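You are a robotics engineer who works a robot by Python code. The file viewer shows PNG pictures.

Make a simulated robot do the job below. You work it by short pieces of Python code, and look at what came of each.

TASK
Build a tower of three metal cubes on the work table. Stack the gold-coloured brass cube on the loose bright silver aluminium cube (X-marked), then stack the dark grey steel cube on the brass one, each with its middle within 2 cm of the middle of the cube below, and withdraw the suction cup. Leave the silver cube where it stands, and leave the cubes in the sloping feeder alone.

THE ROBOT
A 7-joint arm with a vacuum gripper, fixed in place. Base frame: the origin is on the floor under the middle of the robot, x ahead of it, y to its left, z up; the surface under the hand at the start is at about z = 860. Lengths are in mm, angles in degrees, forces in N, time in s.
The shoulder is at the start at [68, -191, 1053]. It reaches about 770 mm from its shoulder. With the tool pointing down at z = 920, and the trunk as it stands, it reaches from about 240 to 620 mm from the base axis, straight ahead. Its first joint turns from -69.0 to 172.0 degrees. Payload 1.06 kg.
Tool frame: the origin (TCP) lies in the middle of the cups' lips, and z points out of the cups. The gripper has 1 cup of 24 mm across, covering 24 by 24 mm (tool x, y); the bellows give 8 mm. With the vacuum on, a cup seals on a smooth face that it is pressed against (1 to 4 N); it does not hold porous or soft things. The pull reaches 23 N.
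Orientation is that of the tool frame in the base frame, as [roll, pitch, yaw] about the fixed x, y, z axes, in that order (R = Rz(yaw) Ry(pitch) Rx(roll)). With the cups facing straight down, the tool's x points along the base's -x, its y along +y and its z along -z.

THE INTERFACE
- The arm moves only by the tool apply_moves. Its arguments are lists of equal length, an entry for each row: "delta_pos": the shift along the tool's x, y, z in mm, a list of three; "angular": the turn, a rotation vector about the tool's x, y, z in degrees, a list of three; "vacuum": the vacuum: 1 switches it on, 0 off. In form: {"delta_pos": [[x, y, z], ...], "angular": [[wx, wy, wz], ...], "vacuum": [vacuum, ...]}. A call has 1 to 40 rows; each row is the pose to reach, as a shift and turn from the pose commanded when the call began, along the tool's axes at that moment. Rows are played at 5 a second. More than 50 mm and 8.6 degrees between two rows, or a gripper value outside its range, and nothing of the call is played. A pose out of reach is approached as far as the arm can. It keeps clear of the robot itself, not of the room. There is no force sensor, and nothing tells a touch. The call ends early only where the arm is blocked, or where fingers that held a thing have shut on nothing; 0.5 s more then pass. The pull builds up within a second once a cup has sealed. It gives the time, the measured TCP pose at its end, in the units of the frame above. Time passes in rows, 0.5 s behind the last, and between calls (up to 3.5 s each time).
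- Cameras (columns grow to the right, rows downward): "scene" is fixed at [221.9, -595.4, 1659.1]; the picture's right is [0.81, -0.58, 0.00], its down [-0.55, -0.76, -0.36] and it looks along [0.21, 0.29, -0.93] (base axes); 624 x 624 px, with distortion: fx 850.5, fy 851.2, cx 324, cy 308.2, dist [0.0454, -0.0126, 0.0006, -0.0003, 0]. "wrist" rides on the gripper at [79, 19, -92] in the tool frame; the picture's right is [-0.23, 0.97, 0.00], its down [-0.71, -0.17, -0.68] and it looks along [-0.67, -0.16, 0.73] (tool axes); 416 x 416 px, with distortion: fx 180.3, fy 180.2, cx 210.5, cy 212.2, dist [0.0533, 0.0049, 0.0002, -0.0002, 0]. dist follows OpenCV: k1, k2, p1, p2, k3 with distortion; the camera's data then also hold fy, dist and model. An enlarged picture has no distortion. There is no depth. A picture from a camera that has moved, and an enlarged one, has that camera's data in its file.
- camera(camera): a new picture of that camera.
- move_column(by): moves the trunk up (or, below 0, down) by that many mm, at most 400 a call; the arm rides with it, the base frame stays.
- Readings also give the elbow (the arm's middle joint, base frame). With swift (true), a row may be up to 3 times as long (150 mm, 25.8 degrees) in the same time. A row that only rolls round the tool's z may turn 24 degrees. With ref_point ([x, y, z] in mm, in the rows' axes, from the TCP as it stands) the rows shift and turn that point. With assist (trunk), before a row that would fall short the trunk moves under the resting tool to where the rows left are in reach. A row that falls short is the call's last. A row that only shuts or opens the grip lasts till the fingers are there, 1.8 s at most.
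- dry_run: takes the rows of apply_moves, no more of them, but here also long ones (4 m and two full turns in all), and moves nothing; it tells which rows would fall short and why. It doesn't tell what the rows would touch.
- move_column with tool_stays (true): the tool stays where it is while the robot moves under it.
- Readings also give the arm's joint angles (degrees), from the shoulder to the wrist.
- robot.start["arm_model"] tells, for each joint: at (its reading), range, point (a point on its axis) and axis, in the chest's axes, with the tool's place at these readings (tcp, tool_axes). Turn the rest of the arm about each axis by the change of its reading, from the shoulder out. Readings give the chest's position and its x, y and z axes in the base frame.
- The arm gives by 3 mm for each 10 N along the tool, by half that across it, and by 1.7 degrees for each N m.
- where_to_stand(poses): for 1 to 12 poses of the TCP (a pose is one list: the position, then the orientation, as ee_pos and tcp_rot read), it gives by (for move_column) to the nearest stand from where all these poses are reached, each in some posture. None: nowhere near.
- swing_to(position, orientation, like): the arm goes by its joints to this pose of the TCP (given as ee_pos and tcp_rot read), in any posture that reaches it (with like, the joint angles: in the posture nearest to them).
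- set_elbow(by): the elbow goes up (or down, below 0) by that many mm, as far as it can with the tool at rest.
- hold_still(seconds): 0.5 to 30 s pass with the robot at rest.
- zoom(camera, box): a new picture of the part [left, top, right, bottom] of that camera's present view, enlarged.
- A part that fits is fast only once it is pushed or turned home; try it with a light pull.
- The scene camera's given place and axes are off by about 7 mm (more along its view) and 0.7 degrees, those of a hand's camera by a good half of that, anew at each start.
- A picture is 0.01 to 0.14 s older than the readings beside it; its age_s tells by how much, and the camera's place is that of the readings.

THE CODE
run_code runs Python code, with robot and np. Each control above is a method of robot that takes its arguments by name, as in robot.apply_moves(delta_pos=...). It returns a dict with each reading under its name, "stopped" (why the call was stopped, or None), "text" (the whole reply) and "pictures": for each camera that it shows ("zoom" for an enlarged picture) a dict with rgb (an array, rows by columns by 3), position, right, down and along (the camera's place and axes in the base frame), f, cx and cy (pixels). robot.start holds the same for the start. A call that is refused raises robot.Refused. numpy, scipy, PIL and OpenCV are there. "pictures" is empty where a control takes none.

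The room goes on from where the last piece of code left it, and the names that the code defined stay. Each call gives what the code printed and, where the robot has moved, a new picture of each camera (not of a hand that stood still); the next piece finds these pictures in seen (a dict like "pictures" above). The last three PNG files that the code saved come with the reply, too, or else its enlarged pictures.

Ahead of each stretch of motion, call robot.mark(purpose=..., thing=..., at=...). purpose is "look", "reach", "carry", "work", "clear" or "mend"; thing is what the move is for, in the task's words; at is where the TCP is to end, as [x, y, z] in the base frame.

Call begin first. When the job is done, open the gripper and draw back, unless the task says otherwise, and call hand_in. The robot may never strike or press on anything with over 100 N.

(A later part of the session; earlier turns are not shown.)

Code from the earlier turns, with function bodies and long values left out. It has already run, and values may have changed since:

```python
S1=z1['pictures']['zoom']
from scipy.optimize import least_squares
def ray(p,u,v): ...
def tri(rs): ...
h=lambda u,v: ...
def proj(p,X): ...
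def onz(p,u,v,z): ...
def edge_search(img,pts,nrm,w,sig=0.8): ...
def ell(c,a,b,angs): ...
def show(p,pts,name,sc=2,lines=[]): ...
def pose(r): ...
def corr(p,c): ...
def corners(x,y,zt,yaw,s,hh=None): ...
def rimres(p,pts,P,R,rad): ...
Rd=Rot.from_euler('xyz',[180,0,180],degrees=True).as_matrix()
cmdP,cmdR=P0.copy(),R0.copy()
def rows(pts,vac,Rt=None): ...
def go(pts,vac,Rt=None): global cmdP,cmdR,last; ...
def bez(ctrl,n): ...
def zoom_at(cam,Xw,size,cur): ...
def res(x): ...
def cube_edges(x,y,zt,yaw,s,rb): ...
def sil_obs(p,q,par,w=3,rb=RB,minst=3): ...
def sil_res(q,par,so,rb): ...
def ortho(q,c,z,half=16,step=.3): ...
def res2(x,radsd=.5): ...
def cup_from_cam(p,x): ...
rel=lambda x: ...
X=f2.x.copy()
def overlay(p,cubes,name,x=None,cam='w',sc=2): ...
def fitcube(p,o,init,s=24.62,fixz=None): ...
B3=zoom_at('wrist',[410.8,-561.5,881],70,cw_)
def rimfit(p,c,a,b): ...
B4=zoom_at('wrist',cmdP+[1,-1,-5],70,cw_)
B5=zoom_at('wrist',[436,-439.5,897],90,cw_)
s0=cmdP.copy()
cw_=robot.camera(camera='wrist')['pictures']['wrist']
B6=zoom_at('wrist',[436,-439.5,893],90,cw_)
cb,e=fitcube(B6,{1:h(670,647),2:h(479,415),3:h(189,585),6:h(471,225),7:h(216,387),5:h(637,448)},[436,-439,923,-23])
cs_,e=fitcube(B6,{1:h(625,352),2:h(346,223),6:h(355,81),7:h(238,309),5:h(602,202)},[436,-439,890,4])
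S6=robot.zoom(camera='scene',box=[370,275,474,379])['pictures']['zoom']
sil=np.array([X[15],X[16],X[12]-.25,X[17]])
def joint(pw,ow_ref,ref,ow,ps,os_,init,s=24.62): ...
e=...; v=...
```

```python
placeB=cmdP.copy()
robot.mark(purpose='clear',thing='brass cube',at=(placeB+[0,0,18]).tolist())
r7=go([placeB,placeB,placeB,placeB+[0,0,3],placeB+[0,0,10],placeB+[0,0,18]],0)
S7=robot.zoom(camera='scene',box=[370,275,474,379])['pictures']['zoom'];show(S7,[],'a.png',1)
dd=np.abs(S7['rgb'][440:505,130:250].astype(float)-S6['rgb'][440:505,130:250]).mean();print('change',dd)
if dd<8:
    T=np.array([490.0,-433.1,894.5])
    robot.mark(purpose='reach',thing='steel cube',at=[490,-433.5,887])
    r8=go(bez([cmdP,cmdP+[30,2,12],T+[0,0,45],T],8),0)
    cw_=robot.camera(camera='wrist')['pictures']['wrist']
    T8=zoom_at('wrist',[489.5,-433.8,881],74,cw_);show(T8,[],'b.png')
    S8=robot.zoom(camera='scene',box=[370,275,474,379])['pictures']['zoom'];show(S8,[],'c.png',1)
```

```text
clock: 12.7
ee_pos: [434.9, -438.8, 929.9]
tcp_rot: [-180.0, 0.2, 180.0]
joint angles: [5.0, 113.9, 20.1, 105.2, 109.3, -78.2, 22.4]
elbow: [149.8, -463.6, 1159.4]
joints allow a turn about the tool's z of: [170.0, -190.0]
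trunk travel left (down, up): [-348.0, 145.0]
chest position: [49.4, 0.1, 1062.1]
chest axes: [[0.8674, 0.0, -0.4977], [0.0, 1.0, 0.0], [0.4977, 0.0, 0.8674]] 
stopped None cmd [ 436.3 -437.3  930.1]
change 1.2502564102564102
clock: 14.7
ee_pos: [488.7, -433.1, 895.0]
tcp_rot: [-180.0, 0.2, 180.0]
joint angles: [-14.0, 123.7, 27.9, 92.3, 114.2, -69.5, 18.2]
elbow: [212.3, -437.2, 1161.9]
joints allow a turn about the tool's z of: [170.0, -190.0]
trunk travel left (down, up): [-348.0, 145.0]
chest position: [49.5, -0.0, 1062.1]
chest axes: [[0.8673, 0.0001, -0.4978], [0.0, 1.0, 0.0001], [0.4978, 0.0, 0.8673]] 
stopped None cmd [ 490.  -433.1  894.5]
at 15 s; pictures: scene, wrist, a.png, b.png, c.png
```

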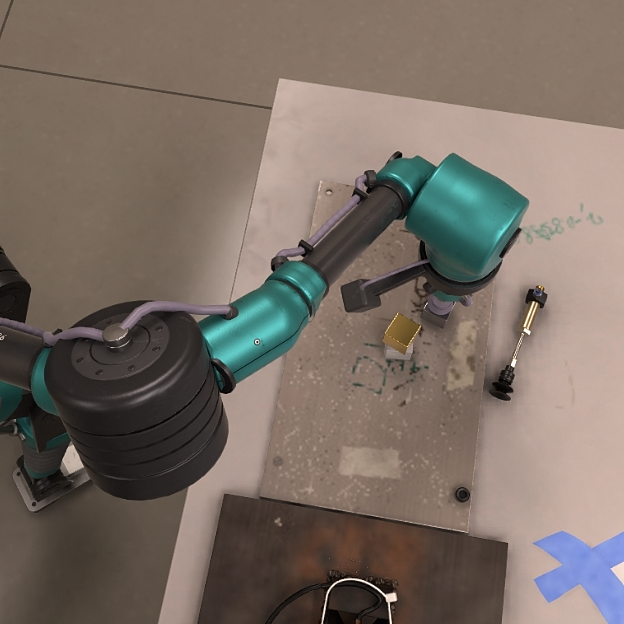

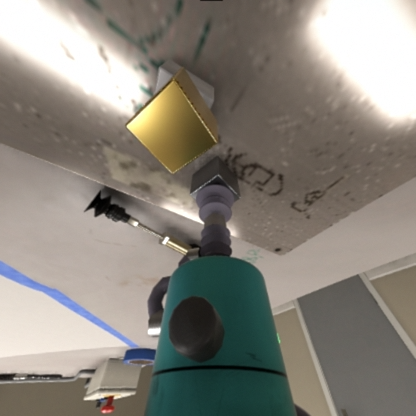

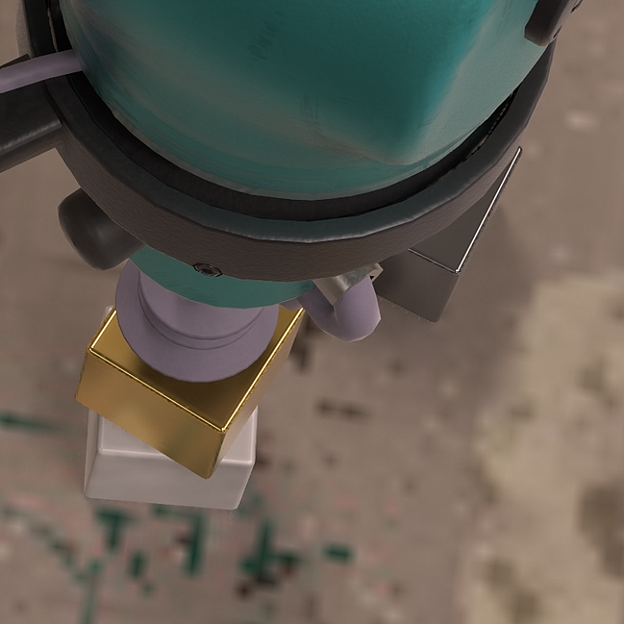

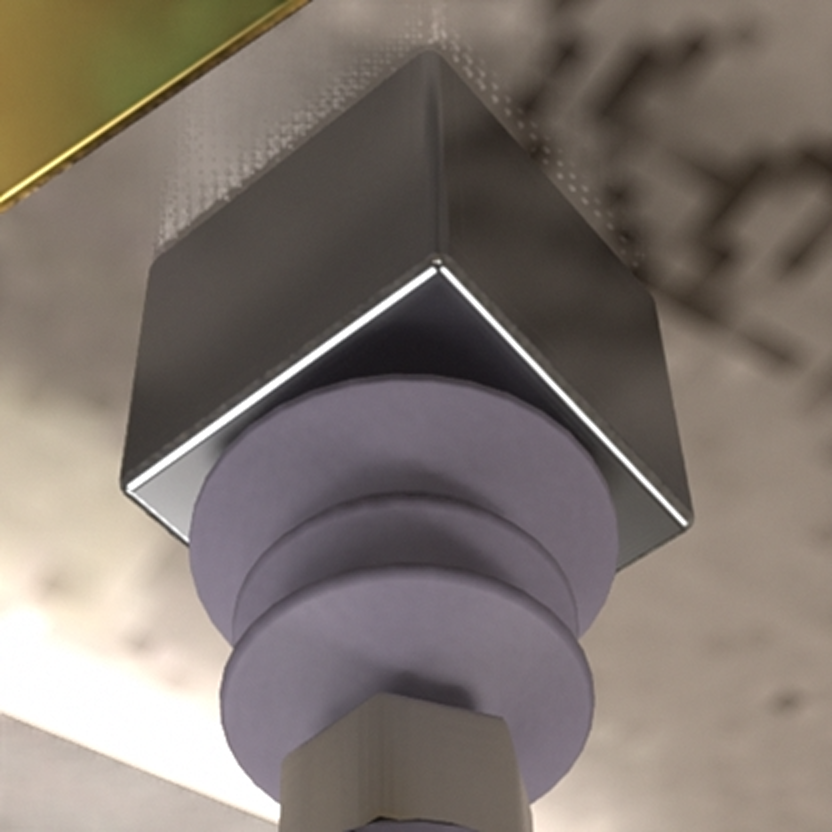

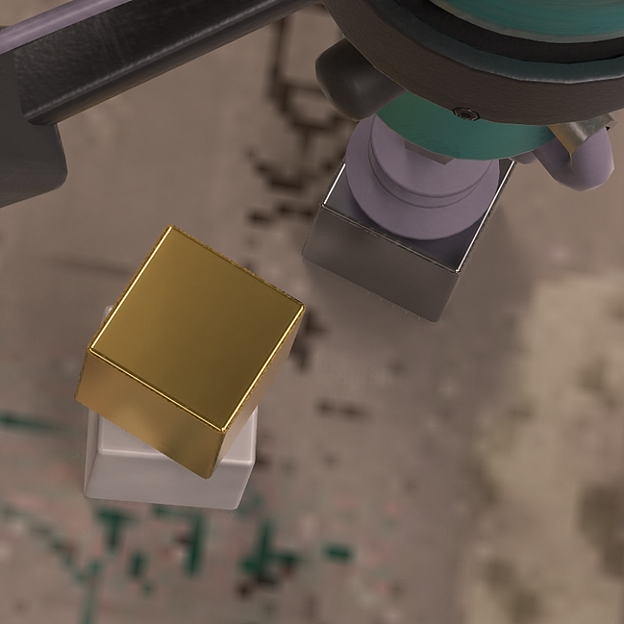

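```python
c,e=fitcube(T8,{1:h(692,524),2:h(438,262),3:h(122,489),6:h(432,48),7:h(153,266),5:h(654,293)},[490,-433,890,-18]);d=c[:3]-cup_from_cam(T8,X);print(c.round(2),e,d.round(2))
pts,_=edge_search(S8['rgb'],*ell((422,172),77,68,np.arange(0,181,8)),4)
q=corr(S8,X[:6]);st=np.array([X[18],X[19],X[12]])
for dz in (4,5,6):
    r=least_squares(lambda v:rimres(q,pts,st+[v[0],v[1],dz],Rd,X[14]),[0,0],loss='soft_l1',f_scale=.1);print(dz,(-r.x).round(2))
```

```text
[ 490.03 -434.72  888.97  -18.01] 3.0913995671830605 [ 1.01  0.19 -5.44]
4 [ 0.09 -0.23]
5 [ 0.42 -0.03]
6 [0.75 0.17]
at 15 s; pictures: none, as the robot has not moved
```

```python
a=cmdP+[0.7,0.1,-4.5];b=cmdP+[0.7,0.1,-8.8]
r9=go([a,b,b,b,b],[0,0,1,1,1])
pickS=cmdP.copy()
robot.mark(purpose='carry',thing='steel cube',at=[436.7,-438.8,938])
r10=go(bez([cmdP,cmdP+[0,0,25],cmdP+[-2,0,42]],5),1)
cw_=robot.camera(camera='wrist')['pictures']['wrist']
T10=zoom_at('wrist',cmdP+[0,-1,-6],74,cw_);show(T10,[],'a.png')
S10=robot.zoom(camera='scene',box=[370,265,474,369])['pictures']['zoom'];show(S10,[],'b.png',1)
```

```text
clock: 16.5
ee_pos: [488.7, -433.6, 885.9]
tcp_rot: [-180.0, 0.2, -179.9]
joint angles: [-15.3, 123.7, 27.9, 92.1, 113.8, -68.3, 18.2]
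elbow: [208.1, -435.1, 1159.4]
joints allow a turn about the tool's z of: [170.0, -190.0]
trunk travel left (down, up): [-348.0, 145.0]
chest position: [49.4, 0.2, 1062.1]
chest axes: [[0.8674, 0.0, -0.4977], [0.0, 1.0, -0.0001], [0.4977, 0.0001, 0.8674]] 
stopped None cmd [ 490.7 -433.   885.7]
clock: 17.9
ee_pos: [487.6, -433.6, 929.1]
tcp_rot: [-180.0, 0.2, -179.9]
joint angles: [-10.0, 124.0, 28.7, 91.5, 115.8, -74.4, 17.5]
elbow: [203.4, -433.5, 1174.9]
joints allow a turn about the tool's z of: [170.0, -190.0]
trunk travel left (down, up): [-348.0, 145.0]
chest position: [49.6, 0.1, 1062.1]
chest axes: [[0.8673, 0.0, -0.4978], [0.0, 1.0, 0.0], [0.4978, 0.0, 0.8673]] 
stopped None cmd [ 488.7 -433.   927.7]
at 18 s; pictures: scene, wrist, a.png, b.png
```

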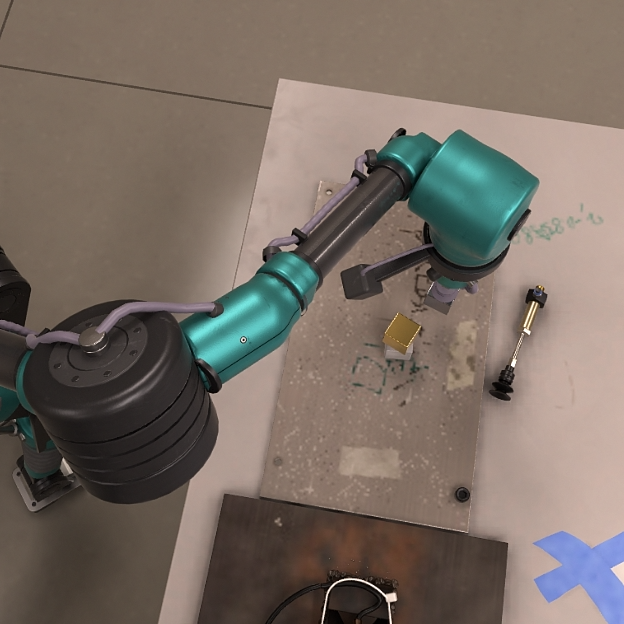

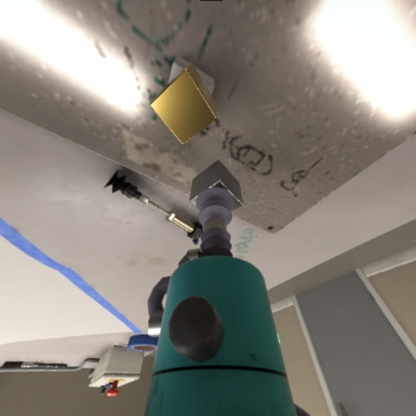

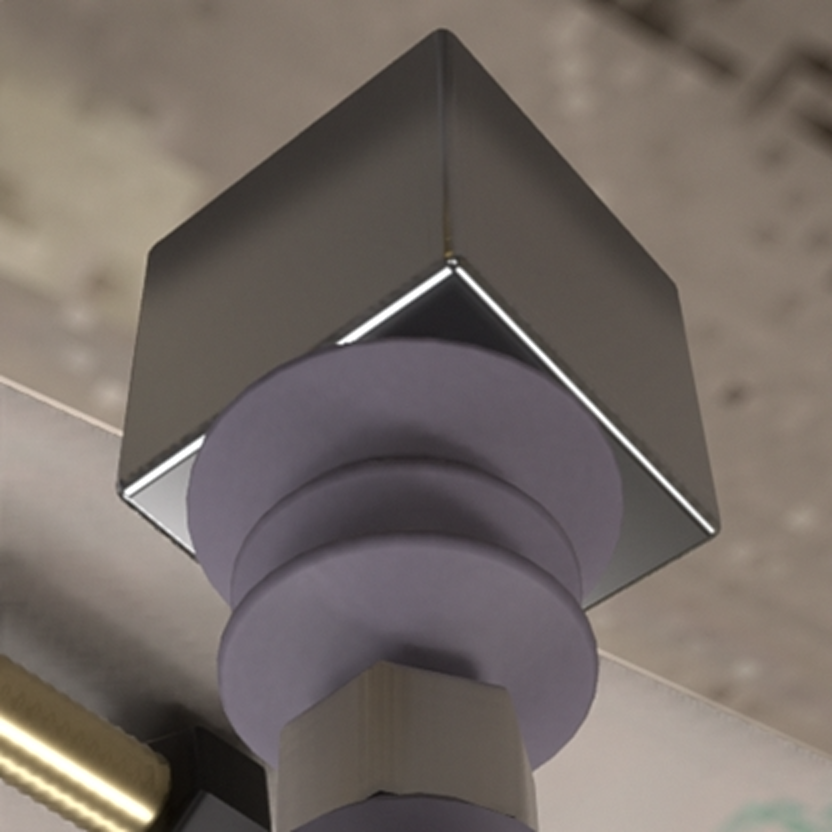

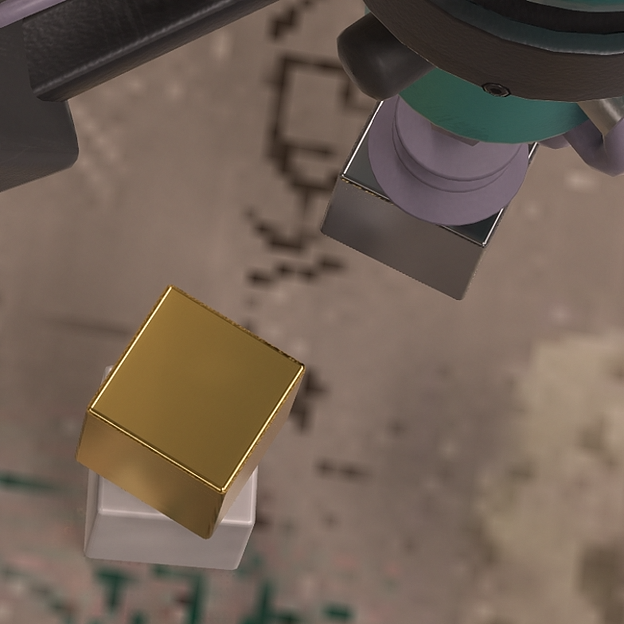

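```python
T=np.array([436.8,-438.0,945.3])
pth=bez([cmdP,cmdP+[0,0,42],T+[6,0,28],T],8);print(pth.round(0))
r11=go(pth,1)
cw_=robot.camera(camera='wrist')['pictures']['wrist']
T11=zoom_at('wrist',[436.5,-439,912],104,cw_);show(T11,[],'a.png')
S11=robot.zoom(camera='scene',box=[350,275,454,379])['pictures']['zoom'];show(S11,[],'b.png',2)
```

```text
[[ 489. -433.  931.]
 [ 487. -433.  941.]
 [ 481. -434.  952.]
 [ 469. -435.  961.]
 [ 454. -437.  963.]
 [ 443. -438.  957.]
 [ 438. -438.  949.]
 [ 437. -438.  945.]]
clock: 20.0
ee_pos: [436.2, -437.8, 946.3]
tcp_rot: [-180.0, 0.2, -179.9]
joint angles: [5.8, 114.4, 21.7, 104.2, 110.5, -80.5, 22.1]
elbow: [148.0, -463.2, 1164.9]
joints allow a turn about the tool's z of: [170.0, -190.0]
trunk travel left (down, up): [-348.0, 145.0]
chest position: [49.6, 0.1, 1062.1]
chest axes: [[0.8673, 0.0, -0.4978], [0.0, 1.0, 0.0], [0.4978, 0.0, 0.8673]] 
stopped None cmd [ 436.8 -438.   945.3]
at 20 s; pictures: scene, wrist, a.png, b.png
```

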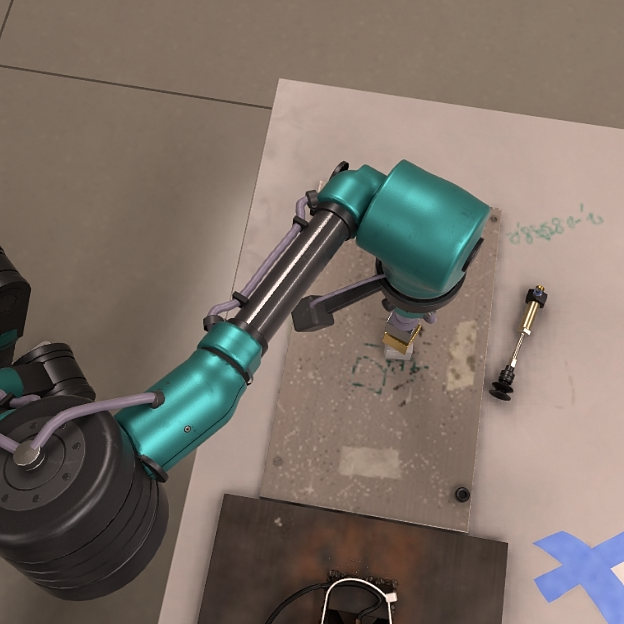

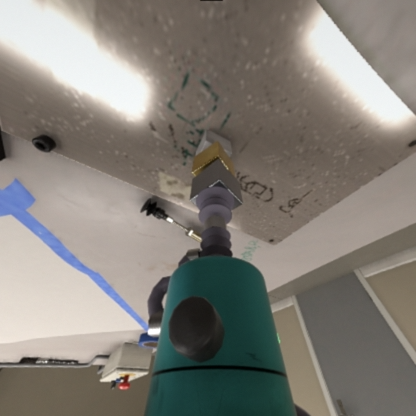

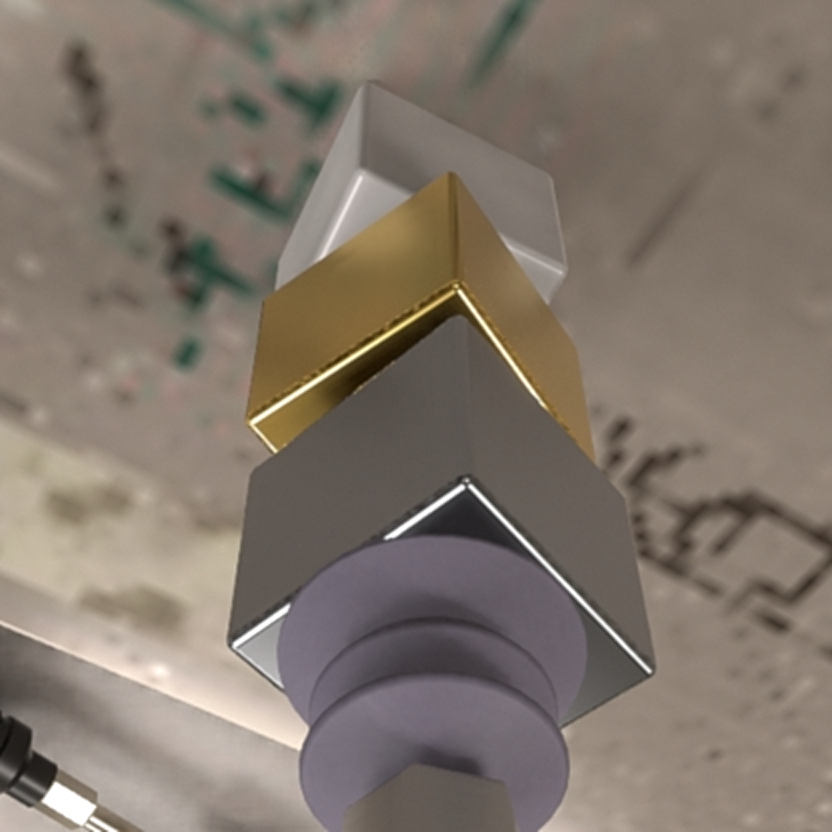

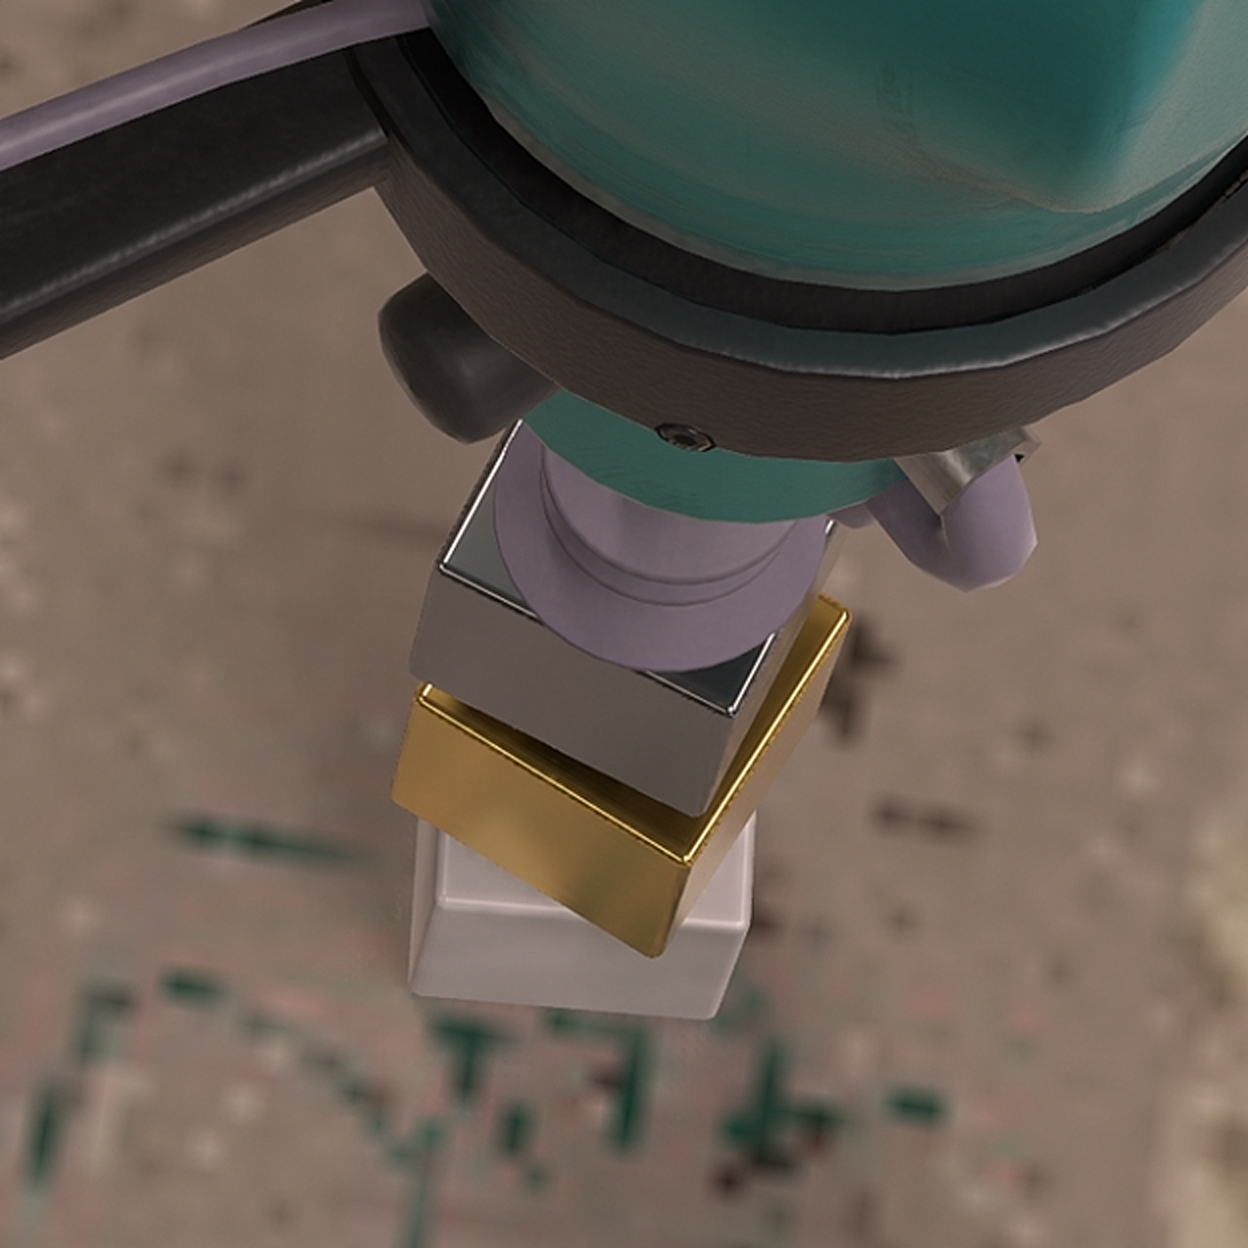

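```python
br=v[:4].copy()
v2,e=joint(T11,{2:h(458,286),3:h(248,422),6:h(452,171),7:h(264,301),5:h(577,351)},br,
  {1:h(654,673),2:h(466,481),3:h(229,645),6:h(458,316),7:h(251,472),5:h(624,499)},S11,{2:h(440,565),3:h(733,714),6:h(411,673),7:h(702,816)},[437,-438,946,-18])
print(v2.round(2),e,v2[:3]-br[:3],v2[:3]-sil[:3])
```

```text
[ 436.45 -436.98  947.17  -18.45   -1.54    0.86   -0.33] 1.5273946047843765 [-0.61928315  1.57867876 32.65755874] [ 0.4723458   2.47748339 57.3609637 ]
at 20 s; pictures: none, as the robot has not moved
```

```python
s0=cmdP.copy()
r12=go([s0+[0.1,-1.5,-3],s0+[0.2,-1.7,-6.4],s0+[0.2,-1.7,-8.7]],1)
cw_=robot.camera(camera='wrist')['pictures']['wrist']
T12=zoom_at('wrist',[436.5,-439,912],104,cw_);show(T12,[],'a.png')
S12=robot.zoom(camera='scene',box=[350,275,454,379])['pictures']['zoom'];show(S12,[],'b.png',2)
print((proj(corr(S12,X[:6]),corners(br[0],br[1],br[2]+25.1,-18.4,24.62))*2+.5).round())
```

```text
clock: 20.9
ee_pos: [435.0, -437.6, 939.6]
tcp_rot: [-179.8, 0.1, -179.9]
joint angles: [5.2, 114.0, 21.3, 104.5, 109.7, -79.6, 22.2]
elbow: [145.5, -464.1, 1164.0]
joints allow a turn about the tool's z of: [170.0, -190.0]
trunk travel left (down, up): [-348.0, 145.0]
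chest position: [49.4, 0.1, 1062.2]
chest axes: [[0.8674, 0.0, -0.4976], [0.0, 1.0, 0.0], [0.4976, 0.0, 0.8674]] 
stopped None cmd [ 437.  -439.7  936.6]
[[886. 484.]
 [594. 340.]
 [450. 611.]
 [744. 758.]
 [847. 590.]
 [563. 450.]
 [423. 714.]
 [709. 857.]]
at 21 s; pictures: scene, wrist, a.png, b.png
```

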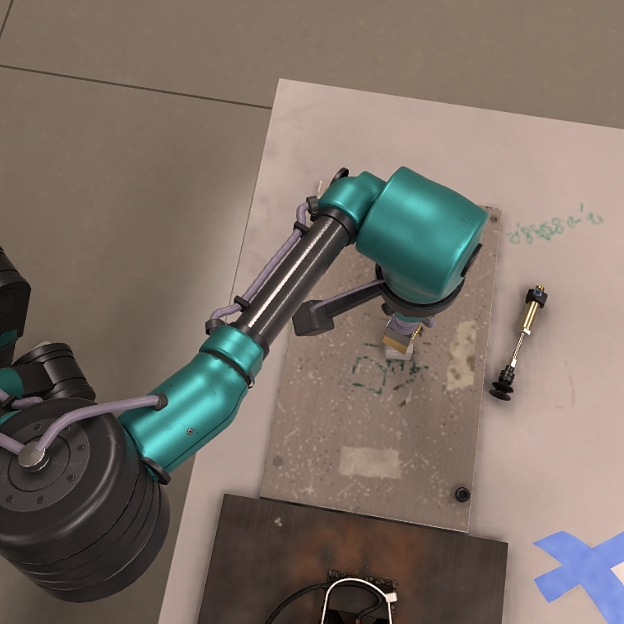

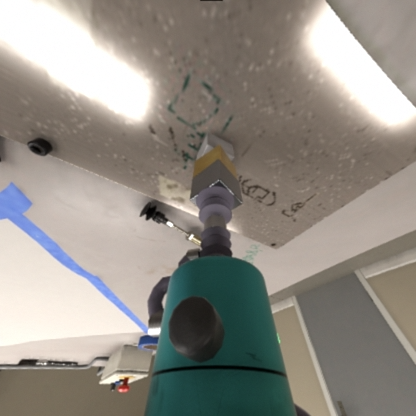

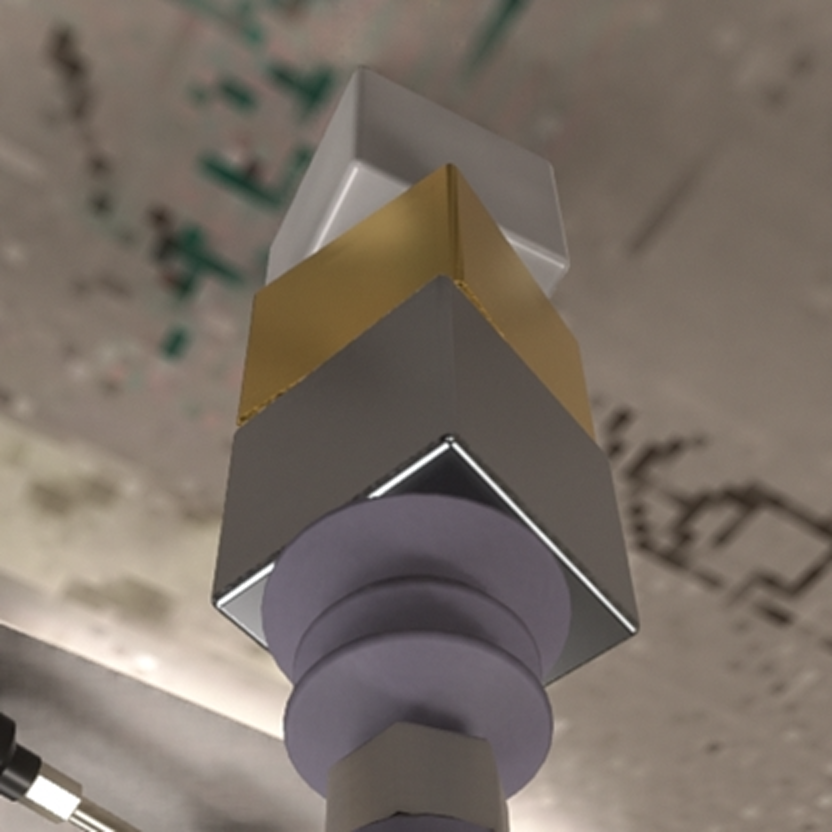

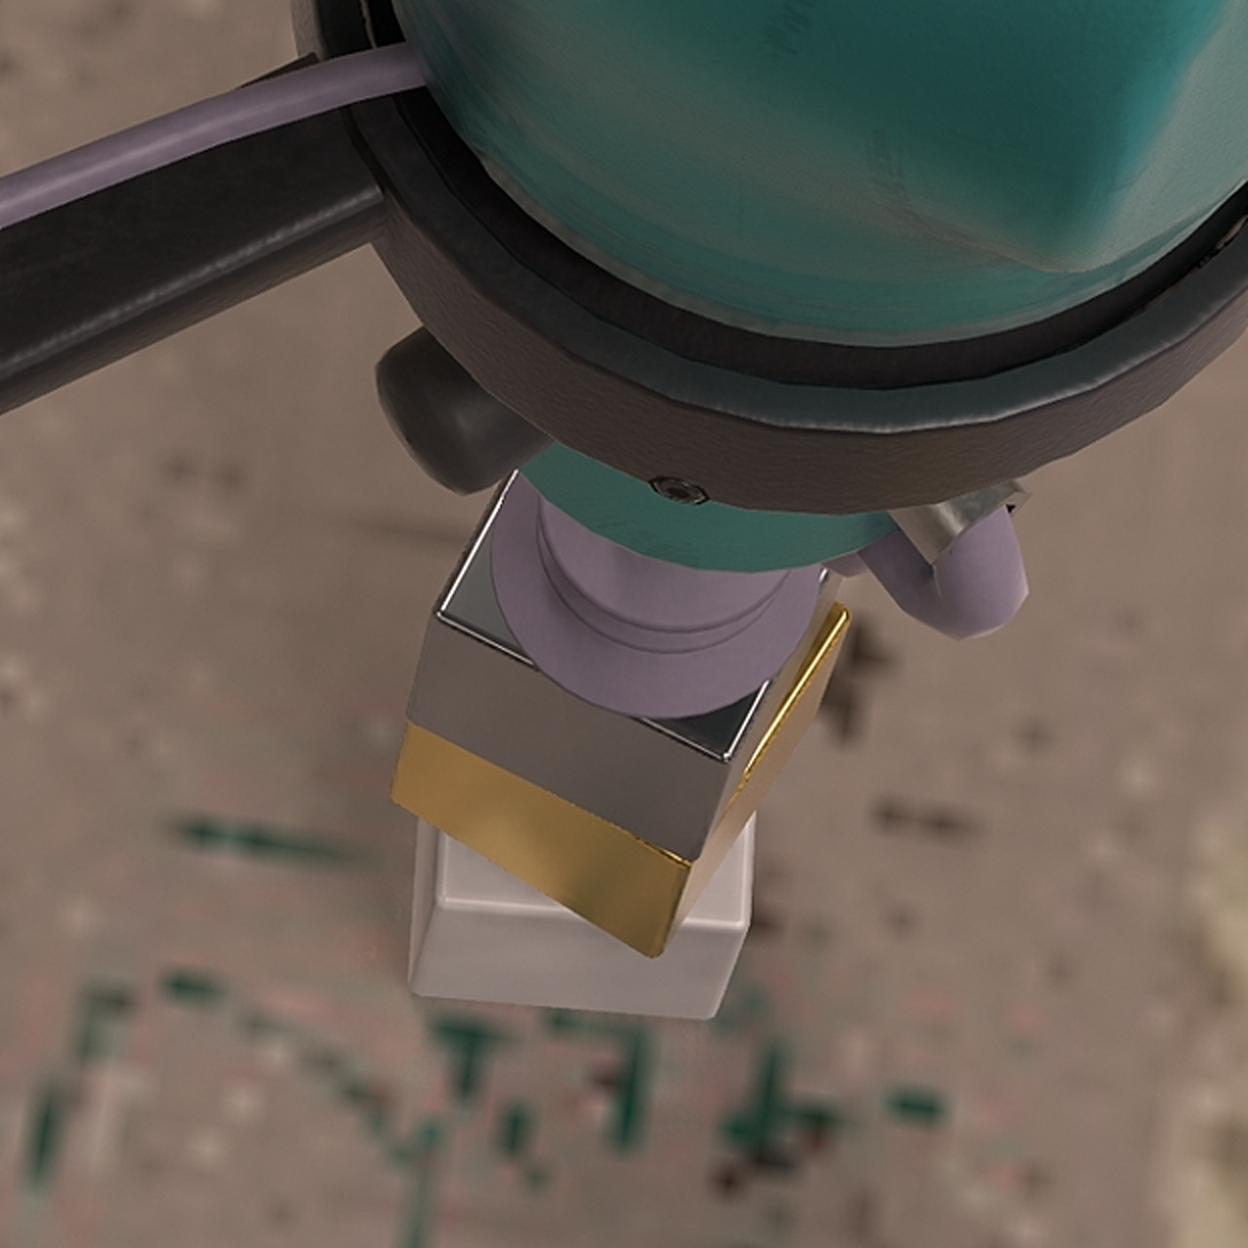

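```python
s0=cmdP.copy();E=s0+[-10,35,115]
robot.mark(purpose='clear',thing='steel cube',at=E.tolist())
r13=go(np.r_[[s0,s0,s0,s0+[0,0,3]],bez([s0+[0,0,3],s0+[0,0,45],s0+[0,0,80],E],8)],0)
cw_=robot.camera(camera='wrist')['pictures']['wrist']
T13=zoom_at('wrist',[436.5,-439,905],76,cw_);show(T13,[],'a.png')
S13=robot.zoom(camera='scene',box=[350,275,454,379])['pictures']['zoom'];show(S13,[],'b.png',2)
```

```text
clock: 24.2
ee_pos: [426.5, -402.9, 1051.5]
tcp_rot: [-179.8, 0.1, -179.9]
joint angles: [14.0, 121.7, 27.9, 101.6, 121.4, -91.9, 24.3]
elbow: [138.9, -440.0, 1210.6]
joints allow a turn about the tool's z of: [160.0, -200.0]
trunk travel left (down, up): [-348.0, 145.0]
chest position: [49.5, 0.1, 1062.1]
chest axes: [[0.8673, 0.0, -0.4978], [0.0, 1.0, 0.0], [0.4978, 0.0, 0.8673]] 
stopped None cmd [ 427.  -404.7 1051.6]
at 24 s; pictures: scene, wrist, a.png, b.png
```

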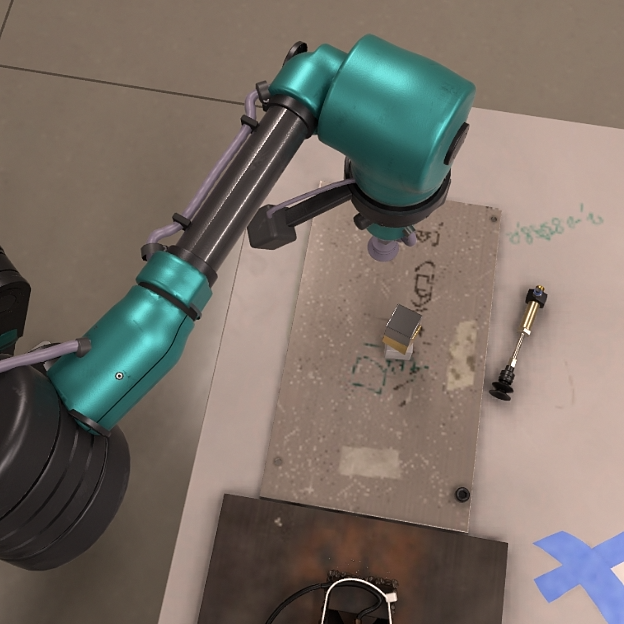

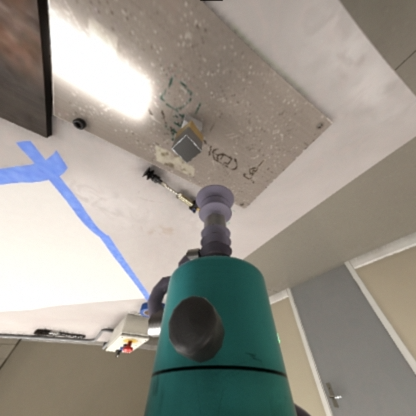

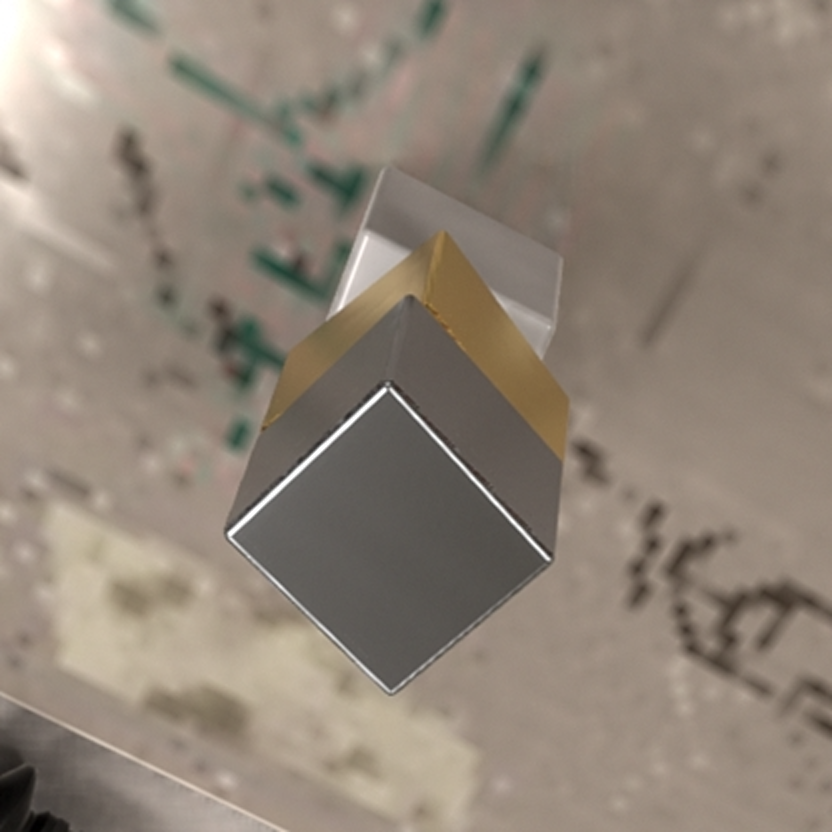

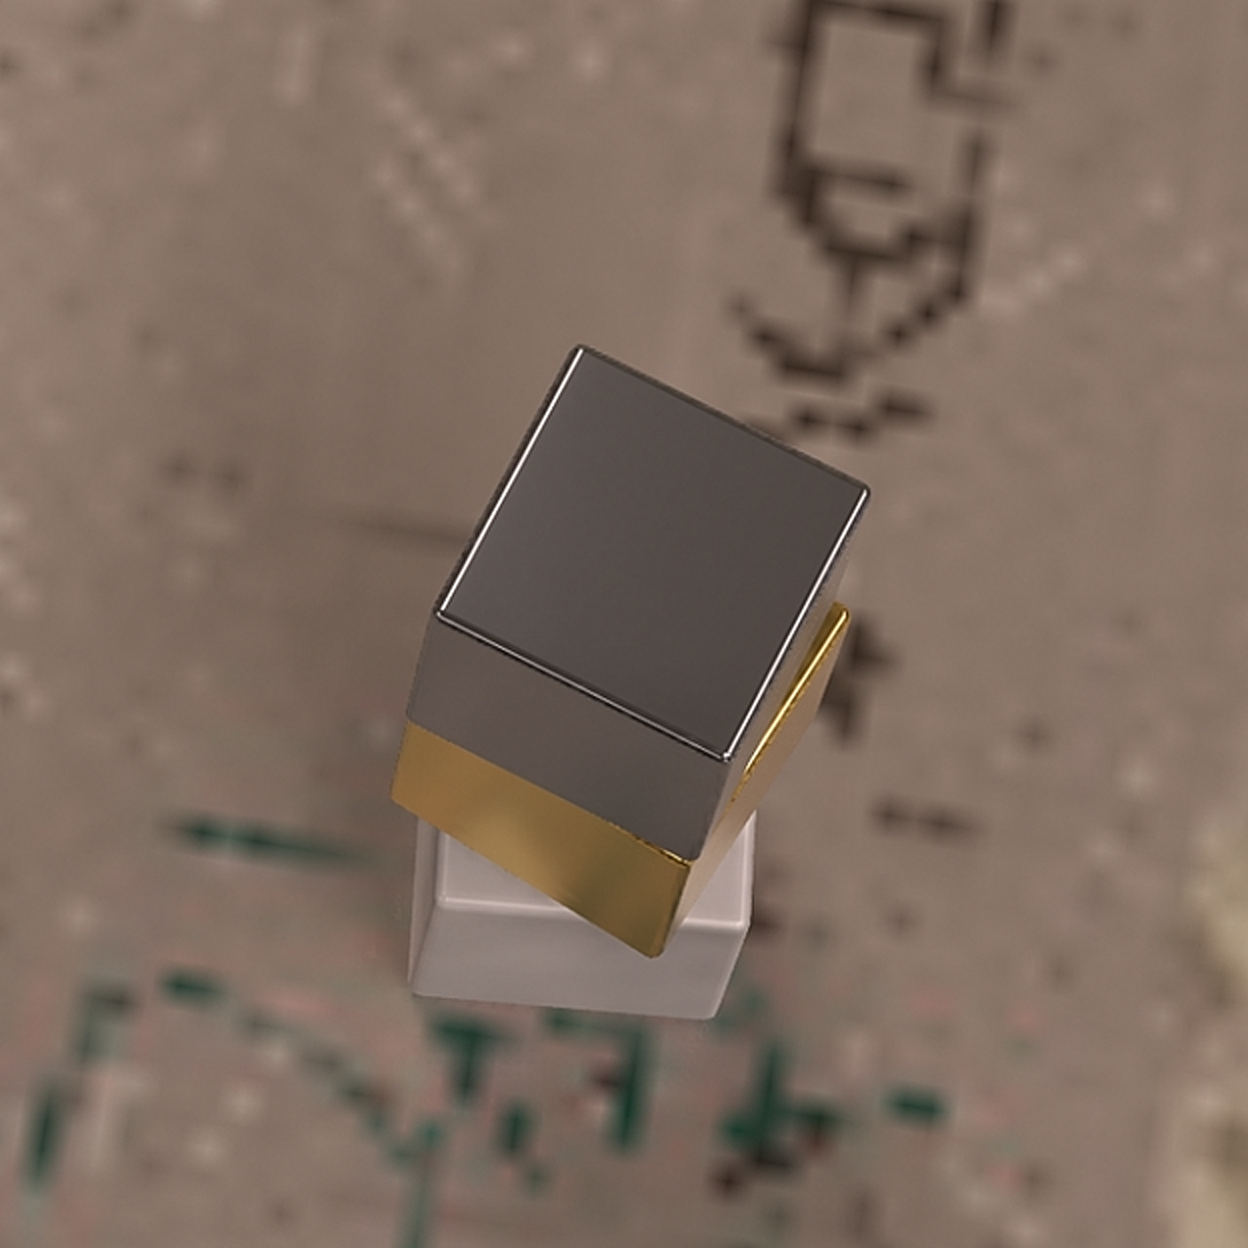

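Request:
hand_in()

```text
Handed in.
```

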